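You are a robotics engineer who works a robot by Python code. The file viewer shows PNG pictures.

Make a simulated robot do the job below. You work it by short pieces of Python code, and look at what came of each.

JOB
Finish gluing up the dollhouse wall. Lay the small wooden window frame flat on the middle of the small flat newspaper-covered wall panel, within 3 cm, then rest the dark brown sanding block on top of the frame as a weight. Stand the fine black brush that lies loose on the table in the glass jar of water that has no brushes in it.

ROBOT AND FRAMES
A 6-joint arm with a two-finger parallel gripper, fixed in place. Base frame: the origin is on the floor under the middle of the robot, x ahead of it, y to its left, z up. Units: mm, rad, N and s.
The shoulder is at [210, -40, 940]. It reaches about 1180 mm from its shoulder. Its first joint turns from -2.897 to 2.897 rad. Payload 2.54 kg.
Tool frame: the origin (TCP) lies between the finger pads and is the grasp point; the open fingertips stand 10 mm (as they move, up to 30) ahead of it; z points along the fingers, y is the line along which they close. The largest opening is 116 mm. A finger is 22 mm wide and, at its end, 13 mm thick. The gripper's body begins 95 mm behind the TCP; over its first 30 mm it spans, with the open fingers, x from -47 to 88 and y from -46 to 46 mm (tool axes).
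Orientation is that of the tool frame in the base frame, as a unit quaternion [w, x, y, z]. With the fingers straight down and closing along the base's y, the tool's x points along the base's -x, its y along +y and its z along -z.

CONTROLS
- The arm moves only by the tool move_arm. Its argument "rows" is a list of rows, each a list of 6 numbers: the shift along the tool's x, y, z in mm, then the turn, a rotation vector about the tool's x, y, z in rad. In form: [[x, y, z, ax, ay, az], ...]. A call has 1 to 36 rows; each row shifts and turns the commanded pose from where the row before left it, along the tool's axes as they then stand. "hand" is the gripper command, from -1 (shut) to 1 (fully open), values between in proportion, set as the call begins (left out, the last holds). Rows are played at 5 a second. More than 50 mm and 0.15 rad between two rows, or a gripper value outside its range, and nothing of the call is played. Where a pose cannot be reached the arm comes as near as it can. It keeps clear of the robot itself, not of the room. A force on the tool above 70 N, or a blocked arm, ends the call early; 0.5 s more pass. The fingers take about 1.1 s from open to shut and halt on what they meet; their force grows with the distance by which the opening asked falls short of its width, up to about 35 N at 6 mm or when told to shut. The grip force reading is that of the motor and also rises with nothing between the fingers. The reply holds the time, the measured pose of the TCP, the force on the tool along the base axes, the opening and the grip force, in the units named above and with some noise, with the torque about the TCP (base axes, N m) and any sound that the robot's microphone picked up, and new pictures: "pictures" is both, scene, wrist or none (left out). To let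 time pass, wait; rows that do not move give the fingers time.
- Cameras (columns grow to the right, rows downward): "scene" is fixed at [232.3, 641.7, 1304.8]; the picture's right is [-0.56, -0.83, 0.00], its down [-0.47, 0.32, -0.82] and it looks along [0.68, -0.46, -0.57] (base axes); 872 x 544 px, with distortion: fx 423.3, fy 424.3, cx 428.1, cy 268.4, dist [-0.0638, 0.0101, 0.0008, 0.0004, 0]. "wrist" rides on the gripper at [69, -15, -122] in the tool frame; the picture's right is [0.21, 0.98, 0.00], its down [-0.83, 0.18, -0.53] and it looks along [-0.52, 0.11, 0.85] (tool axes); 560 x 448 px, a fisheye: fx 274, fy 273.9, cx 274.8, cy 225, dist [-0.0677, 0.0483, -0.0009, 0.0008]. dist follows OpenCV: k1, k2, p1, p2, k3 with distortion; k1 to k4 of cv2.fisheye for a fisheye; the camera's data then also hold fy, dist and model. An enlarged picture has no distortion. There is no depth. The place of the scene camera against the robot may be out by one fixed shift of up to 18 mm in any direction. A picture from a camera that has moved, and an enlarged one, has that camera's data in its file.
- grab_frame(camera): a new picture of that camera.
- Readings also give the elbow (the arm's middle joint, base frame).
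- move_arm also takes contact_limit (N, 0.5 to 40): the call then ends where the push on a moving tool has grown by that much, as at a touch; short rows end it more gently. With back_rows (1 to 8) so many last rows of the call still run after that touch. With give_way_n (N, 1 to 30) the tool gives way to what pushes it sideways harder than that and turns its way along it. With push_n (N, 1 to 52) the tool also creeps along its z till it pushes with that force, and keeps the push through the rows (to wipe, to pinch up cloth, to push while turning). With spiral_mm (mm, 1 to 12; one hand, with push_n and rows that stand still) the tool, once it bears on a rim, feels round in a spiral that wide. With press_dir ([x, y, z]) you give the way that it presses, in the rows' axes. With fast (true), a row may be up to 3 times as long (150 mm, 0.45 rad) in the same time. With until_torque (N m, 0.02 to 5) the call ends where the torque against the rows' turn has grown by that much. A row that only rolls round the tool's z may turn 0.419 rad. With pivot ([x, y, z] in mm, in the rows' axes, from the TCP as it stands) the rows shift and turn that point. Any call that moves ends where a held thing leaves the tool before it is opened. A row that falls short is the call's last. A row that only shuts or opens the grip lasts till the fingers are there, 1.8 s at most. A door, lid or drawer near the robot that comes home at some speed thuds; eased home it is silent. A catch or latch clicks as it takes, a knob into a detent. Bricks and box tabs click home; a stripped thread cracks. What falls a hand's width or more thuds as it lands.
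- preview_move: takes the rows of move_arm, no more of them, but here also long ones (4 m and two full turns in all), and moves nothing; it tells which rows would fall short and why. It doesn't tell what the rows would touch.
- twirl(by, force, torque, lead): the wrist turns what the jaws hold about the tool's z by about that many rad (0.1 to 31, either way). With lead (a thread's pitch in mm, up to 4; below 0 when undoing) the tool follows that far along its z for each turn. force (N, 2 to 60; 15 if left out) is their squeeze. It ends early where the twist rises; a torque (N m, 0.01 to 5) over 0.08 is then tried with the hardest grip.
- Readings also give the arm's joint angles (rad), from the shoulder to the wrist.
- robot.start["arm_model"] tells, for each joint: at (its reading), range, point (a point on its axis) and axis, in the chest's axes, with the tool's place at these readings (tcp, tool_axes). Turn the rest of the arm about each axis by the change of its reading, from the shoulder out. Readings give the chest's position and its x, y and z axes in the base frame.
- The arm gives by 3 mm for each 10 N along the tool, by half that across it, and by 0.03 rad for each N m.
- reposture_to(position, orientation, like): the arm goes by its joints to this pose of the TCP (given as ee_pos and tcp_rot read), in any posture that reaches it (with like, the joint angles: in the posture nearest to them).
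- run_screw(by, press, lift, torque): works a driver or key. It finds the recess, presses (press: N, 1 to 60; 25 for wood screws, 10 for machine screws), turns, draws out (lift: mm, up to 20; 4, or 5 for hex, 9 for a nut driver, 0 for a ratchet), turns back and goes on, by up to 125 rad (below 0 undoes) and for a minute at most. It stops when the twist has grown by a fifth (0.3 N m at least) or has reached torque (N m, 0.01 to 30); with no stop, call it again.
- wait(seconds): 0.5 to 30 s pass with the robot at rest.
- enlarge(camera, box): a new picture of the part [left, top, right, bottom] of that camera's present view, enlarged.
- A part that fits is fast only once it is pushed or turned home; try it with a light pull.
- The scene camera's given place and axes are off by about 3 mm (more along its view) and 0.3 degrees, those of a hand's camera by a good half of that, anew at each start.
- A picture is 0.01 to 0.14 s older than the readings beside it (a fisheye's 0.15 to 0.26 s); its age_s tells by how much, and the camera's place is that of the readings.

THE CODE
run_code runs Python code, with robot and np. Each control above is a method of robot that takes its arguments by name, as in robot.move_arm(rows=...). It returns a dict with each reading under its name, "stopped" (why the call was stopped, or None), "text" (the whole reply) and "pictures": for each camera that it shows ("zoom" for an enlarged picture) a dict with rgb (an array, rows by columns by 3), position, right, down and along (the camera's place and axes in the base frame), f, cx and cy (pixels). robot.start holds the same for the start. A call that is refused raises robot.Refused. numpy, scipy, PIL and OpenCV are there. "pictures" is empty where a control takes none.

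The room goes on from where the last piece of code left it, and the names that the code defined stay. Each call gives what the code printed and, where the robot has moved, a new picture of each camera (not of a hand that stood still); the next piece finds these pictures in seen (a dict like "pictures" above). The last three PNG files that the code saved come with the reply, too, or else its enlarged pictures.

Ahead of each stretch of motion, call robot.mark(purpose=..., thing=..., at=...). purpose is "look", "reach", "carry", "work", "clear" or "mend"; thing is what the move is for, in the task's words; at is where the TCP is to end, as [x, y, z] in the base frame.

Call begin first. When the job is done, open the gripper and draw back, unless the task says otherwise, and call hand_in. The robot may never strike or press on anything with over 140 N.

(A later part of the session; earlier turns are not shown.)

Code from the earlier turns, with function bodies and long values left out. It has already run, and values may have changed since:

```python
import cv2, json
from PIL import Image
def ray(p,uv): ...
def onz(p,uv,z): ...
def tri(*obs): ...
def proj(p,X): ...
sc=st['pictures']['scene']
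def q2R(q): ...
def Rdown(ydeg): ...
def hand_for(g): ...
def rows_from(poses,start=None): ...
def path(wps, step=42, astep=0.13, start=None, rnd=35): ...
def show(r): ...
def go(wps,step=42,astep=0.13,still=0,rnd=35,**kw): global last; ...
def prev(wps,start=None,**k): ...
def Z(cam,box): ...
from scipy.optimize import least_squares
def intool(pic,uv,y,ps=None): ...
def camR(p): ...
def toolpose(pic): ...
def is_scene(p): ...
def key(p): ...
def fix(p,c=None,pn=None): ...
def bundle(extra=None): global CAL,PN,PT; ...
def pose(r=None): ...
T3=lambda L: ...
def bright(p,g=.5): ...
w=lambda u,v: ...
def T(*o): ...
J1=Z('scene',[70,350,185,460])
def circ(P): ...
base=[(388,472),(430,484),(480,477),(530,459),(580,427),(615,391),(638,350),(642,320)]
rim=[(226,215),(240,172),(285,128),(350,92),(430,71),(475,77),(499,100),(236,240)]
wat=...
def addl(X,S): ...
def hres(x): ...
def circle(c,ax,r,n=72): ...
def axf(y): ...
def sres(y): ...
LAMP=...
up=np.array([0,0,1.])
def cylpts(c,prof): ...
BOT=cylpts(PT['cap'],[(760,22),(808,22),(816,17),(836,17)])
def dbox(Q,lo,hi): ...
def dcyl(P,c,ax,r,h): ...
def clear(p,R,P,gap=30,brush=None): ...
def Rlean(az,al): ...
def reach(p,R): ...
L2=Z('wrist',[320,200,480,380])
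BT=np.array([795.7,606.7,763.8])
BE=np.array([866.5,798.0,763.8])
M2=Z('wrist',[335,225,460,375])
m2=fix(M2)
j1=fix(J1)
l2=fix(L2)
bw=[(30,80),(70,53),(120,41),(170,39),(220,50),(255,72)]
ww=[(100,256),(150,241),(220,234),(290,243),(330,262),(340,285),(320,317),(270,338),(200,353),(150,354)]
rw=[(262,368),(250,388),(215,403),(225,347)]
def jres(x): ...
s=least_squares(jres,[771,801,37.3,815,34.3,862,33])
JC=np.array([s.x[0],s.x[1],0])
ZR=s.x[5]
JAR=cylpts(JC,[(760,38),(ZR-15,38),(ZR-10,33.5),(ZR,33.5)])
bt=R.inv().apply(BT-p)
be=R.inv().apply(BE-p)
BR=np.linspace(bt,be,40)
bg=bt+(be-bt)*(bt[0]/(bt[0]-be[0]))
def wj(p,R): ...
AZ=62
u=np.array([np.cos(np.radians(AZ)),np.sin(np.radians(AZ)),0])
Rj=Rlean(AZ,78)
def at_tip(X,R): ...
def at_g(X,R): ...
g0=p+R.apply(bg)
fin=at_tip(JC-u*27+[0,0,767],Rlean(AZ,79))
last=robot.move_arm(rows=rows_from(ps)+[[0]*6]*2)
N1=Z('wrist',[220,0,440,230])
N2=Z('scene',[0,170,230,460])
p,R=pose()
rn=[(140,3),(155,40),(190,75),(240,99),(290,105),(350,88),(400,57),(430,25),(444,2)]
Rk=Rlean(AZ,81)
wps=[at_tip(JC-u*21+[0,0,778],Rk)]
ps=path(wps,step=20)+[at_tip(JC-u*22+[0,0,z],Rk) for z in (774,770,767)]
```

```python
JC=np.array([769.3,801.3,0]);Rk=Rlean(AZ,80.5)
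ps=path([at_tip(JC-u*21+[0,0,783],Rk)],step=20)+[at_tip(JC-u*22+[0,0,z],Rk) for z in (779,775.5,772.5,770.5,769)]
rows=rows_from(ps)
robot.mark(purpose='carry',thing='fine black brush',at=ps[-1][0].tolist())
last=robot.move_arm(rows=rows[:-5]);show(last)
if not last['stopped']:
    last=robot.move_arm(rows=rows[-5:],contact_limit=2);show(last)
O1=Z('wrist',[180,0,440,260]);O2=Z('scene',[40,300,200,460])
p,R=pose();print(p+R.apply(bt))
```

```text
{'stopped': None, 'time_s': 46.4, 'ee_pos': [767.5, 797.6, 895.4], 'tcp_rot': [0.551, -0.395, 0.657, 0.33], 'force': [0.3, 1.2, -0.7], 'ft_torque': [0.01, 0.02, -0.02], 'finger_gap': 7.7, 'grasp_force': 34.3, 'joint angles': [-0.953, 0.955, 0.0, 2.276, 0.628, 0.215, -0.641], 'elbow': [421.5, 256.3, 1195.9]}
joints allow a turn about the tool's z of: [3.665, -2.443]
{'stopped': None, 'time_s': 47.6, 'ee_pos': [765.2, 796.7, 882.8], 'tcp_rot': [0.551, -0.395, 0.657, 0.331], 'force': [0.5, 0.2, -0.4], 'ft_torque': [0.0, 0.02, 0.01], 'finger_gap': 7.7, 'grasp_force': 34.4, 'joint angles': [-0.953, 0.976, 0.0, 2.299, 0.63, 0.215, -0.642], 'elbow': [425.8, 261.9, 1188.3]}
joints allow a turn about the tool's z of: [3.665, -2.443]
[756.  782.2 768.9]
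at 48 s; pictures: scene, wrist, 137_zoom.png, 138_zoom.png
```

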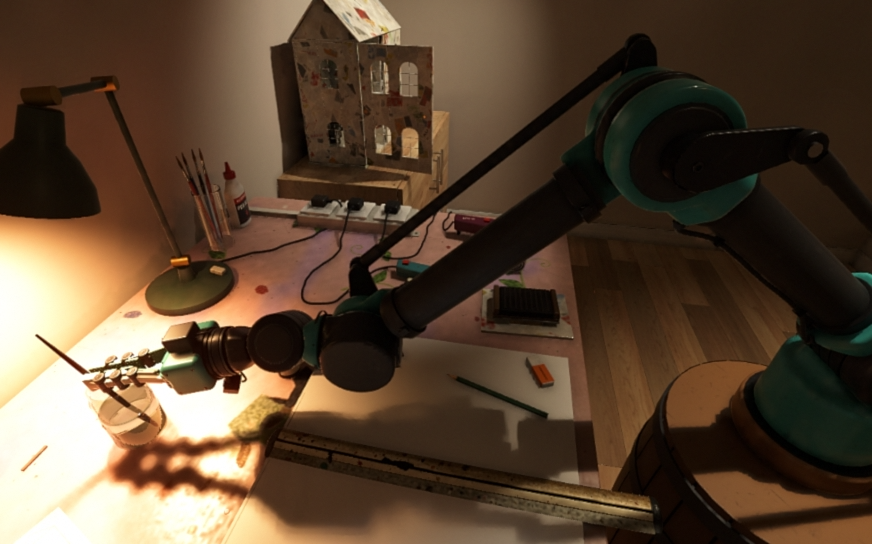

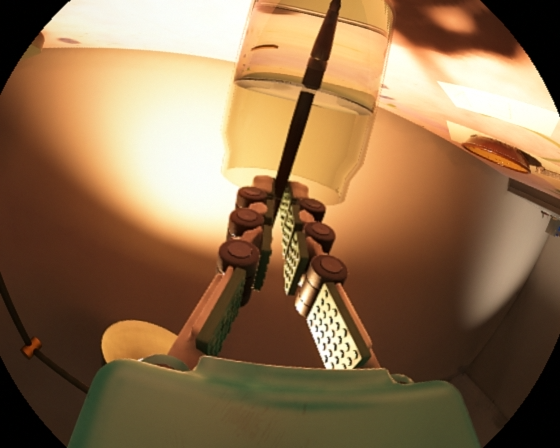

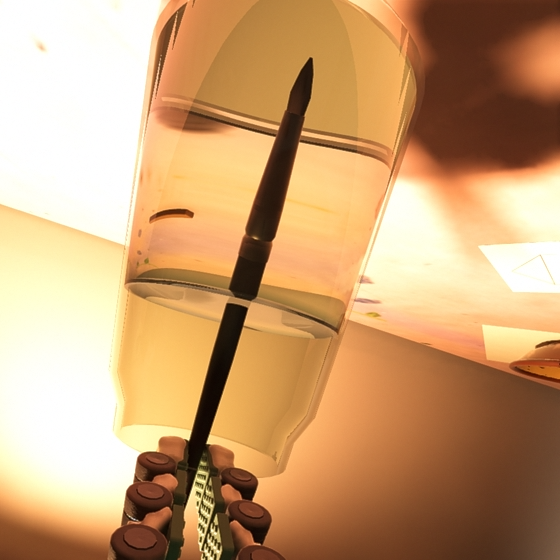

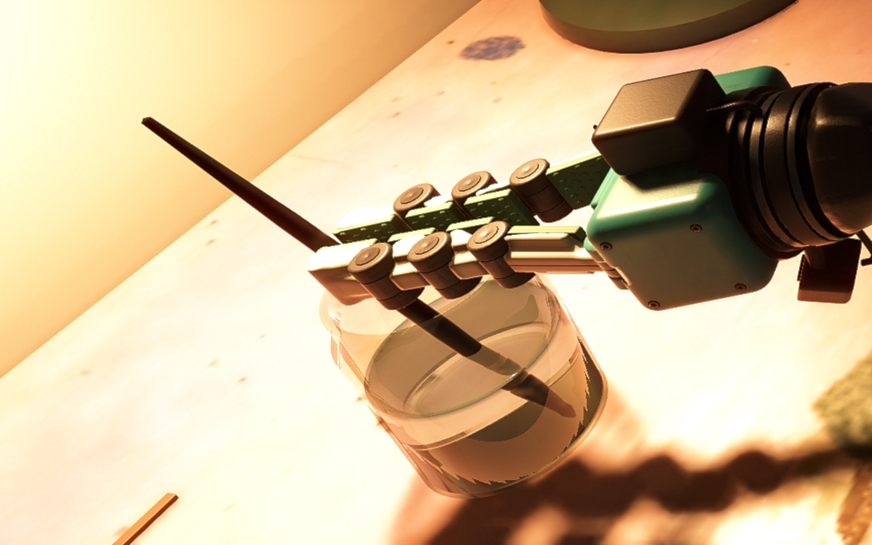

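```python
p,R=pose()
end=p-u*190+[0,0,130]
robot.mark(purpose='clear',thing='fine black brush',at=end.tolist())
last=robot.move_arm(rows=[[0]*6]*2,hand=hand_for(20));show(last)
O1=Z('wrist',[180,0,440,260]);O2=Z('scene',[20,300,200,460])
```

```text
{'stopped': None, 'time_s': 48.8, 'ee_pos': [765.4, 796.7, 882.6], 'tcp_rot': [0.553, -0.394, 0.654, 0.332], 'force': [-0.4, 0.2, 0.0], 'ft_torque': [-0.05, 0.01, 0.0], 'finger_gap': 20.4, 'grasp_force': 0.1, 'joint angles': [-0.953, 0.979, 0.0, 2.302, 0.649, 0.209, -0.661], 'elbow': [422.6, 260.6, 1186.3]}
mean force: [-0.04, -0.03, -0.07]
joints allow a turn about the tool's z of: [3.665, -2.443]
at 49 s; pictures: scene, wrist, 141_zoom.png, 142_zoom.png
```

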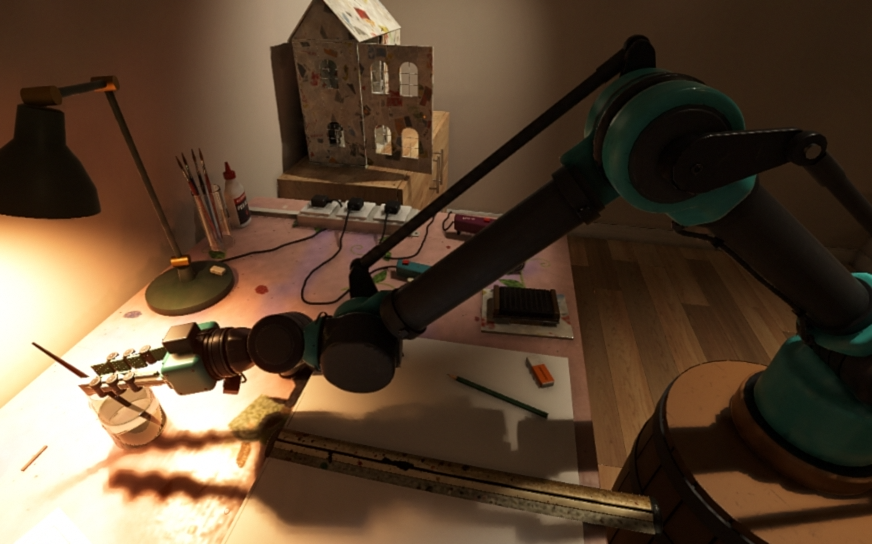

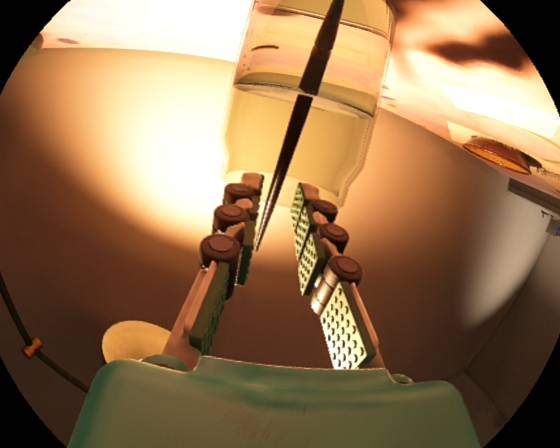

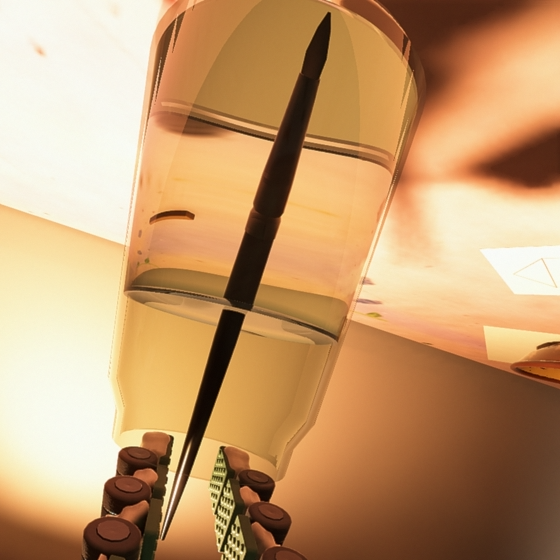

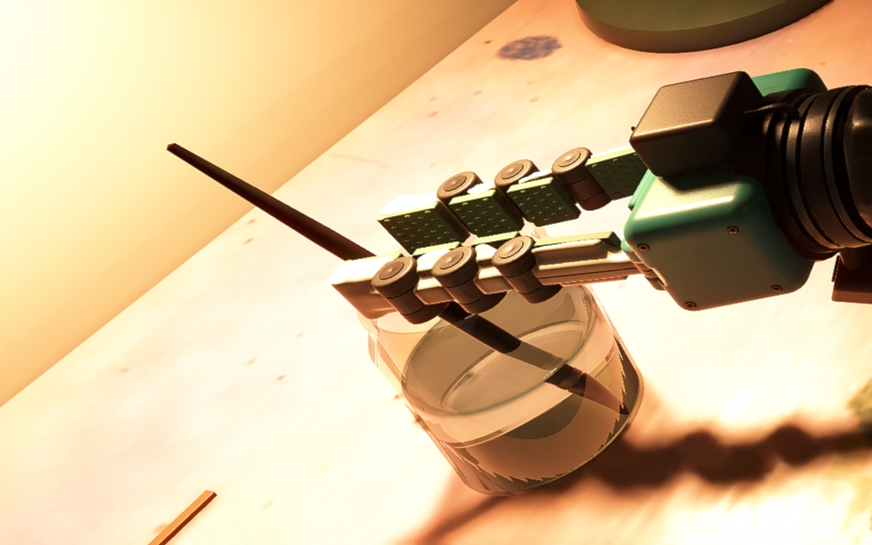

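```python
p,R=pose()
end=p-u*190+[0,0,110]
wps=[(p-u*22+[0,0,36],R),(end,Rlean(AZ,55))]
ps=path(wps,step=34)
for q,S in ps: print(q,wj(q,S),clear(q,S,LAMP,116),clear(q,S,JAR,116))
t=robot.preview_move(rows=rows_from(ps))['text'];print(t)
if 'every row' in t:
    robot.mark(purpose='clear',thing='fine black brush',at=end.tolist())
    last=robot.move_arm(rows=rows_from(ps),hand=1);show(last)
Q1=Z('scene',[20,300,200,460]);Q2=Z('scene',[465,255,595,350])
fs=robot.grab_frame(camera='scene')['pictures']['scene']
Image.fromarray(Q1['rgb']).save('q1.png');Image.fromarray(bright(Q2,.6)).save('q2.png')
Image.fromarray(((fs['rgb'].astype(int)+sc['rgb'])//2).astype(np.uint8)).save('q3.png')
```

```text
[760.8 790.9 895.1] (37, 12) body 135 tip 14
[752.3 774.9 917.5] (37, 12) body 125 tip 36
[740.3 752.4 931.3] (28, 16) body 127 tip 48
[727.5 728.4 943.3] (23, 20) fing 127 tip 63
[714.8 704.4 955.3] (19, 24) tip 131 tip 86
[702.  680.3 967.3] (16, 28) tip 137 tip 113
[689.2 656.3 979.2] (14, 32) tip 149 tip 142
[679.7 638.3 988.2] (13, 35) tip 161 tip 164
[675.2 629.9 992.4] (12, 36) tip 167 tip 174
every row is in reach
{'stopped': None, 'time_s': 51.2, 'ee_pos': [676.9, 628.5, 993.2], 'tcp_rot': [0.396, -0.454, 0.762, 0.239], 'force': [-0.1, -1.3, 0.2], 'ft_torque': [0.01, -0.01, 0.03], 'finger_gap': 115.3, 'grasp_force': 0.1, 'joint angles': [-0.922, 0.421, 0.0, 2.136, 0.227, 0.628, -0.271], 'elbow': [323.1, 104.4, 1346.5]}
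joints allow a turn about the tool's z of: [3.142, -2.618]
at 51 s; pictures: scene, wrist, q1.png, q2.png, q3.png
```

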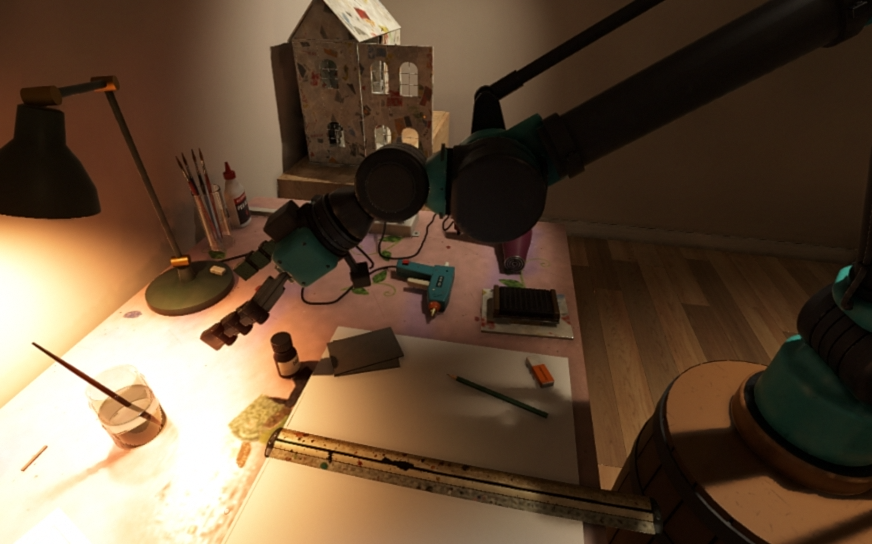

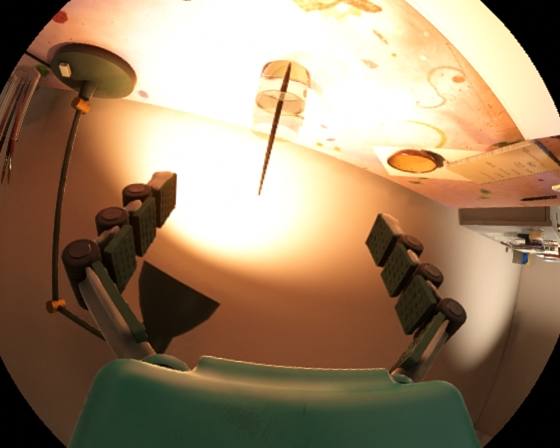

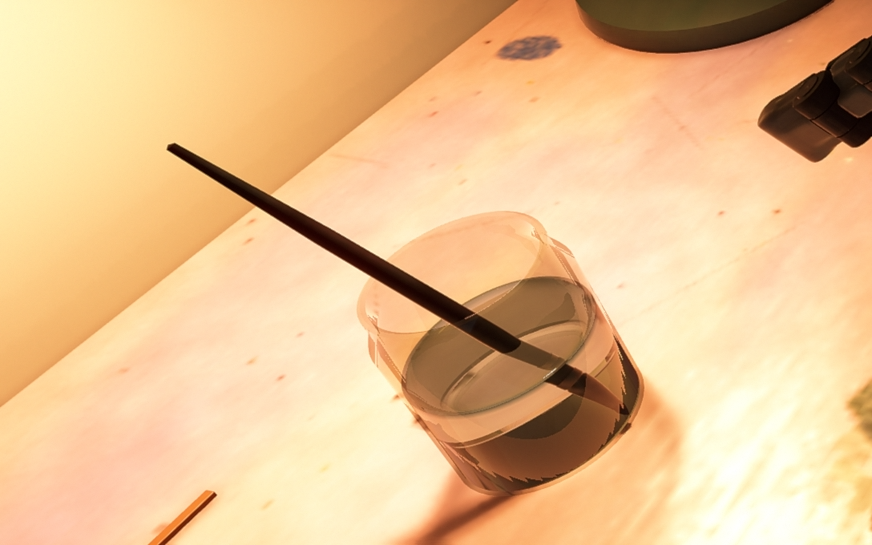

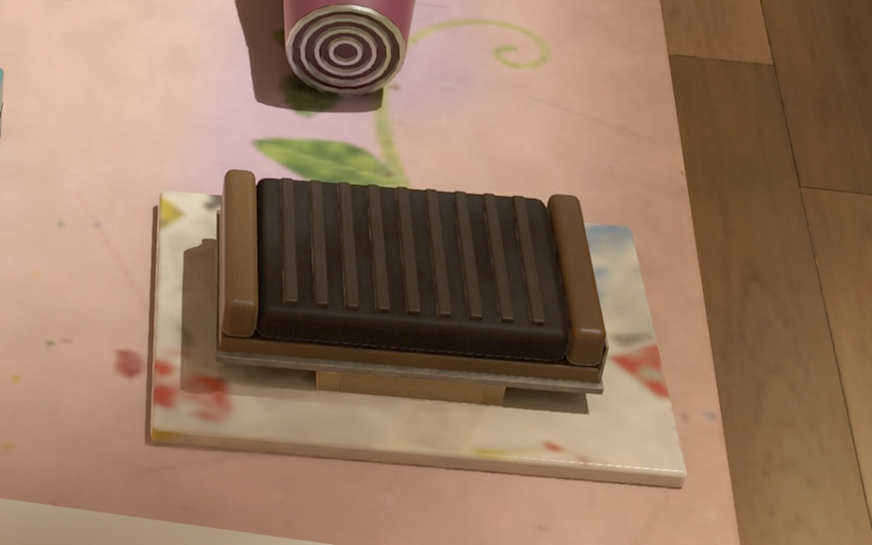

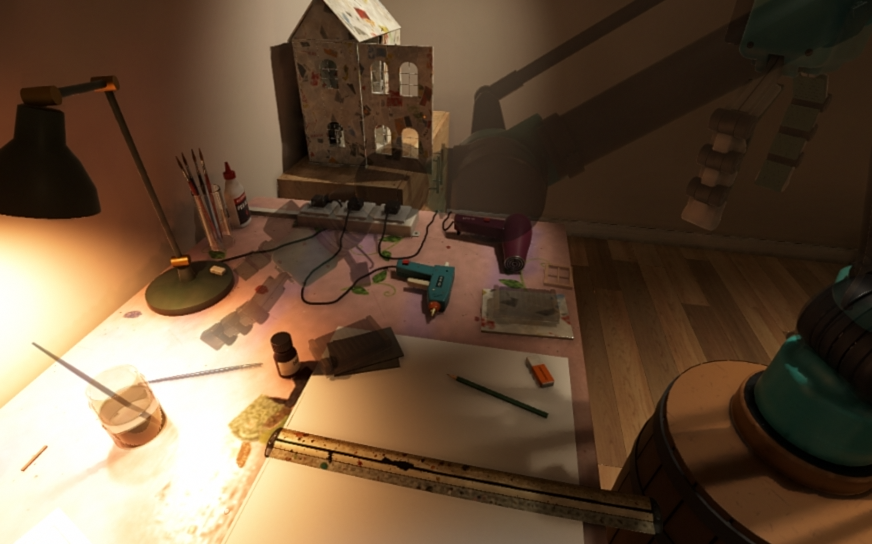

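```python
V=Z('wrist',[515,180,560,215])
wf=robot.grab_frame(camera='wrist')['pictures']['wrist']
Image.fromarray(bright(V,.7)).save('v1.png')
Image.fromarray(cv2.resize(wf['rgb'][160:230,480:560],None,fx=9,fy=9,interpolation=cv2.INTER_CUBIC)).save('v2.png')
print(onz(fix(wf),(521,199),765),onz(fix(wf),(556,198),765))
```

```text
[ 158.  1282.6  765. ] [  73.3 1201.9  765. ]
at 51 s; pictures: v1.png, v2.png
```

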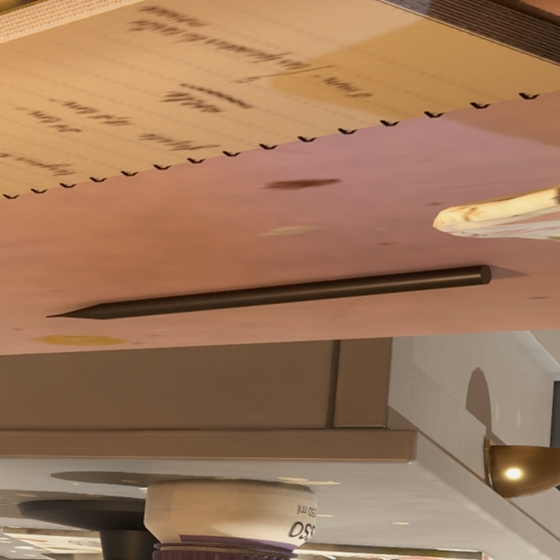

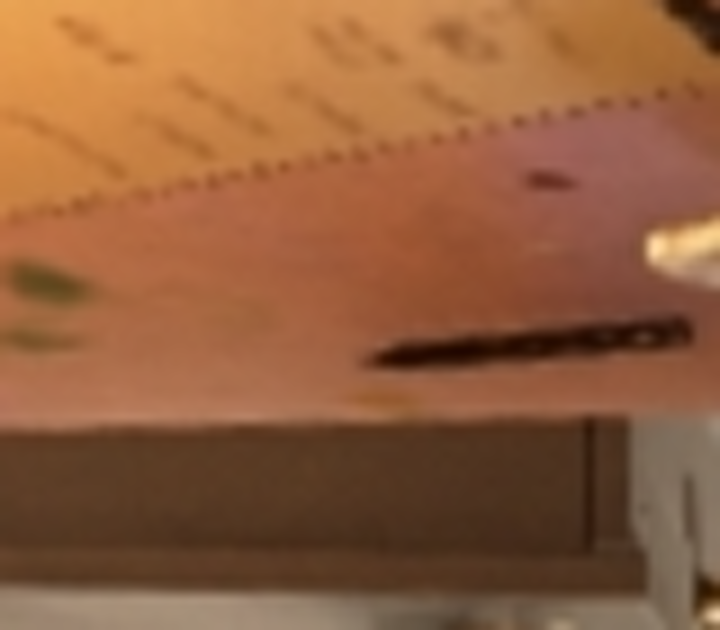

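Request:
hand_in()

```text
Handed in.
```

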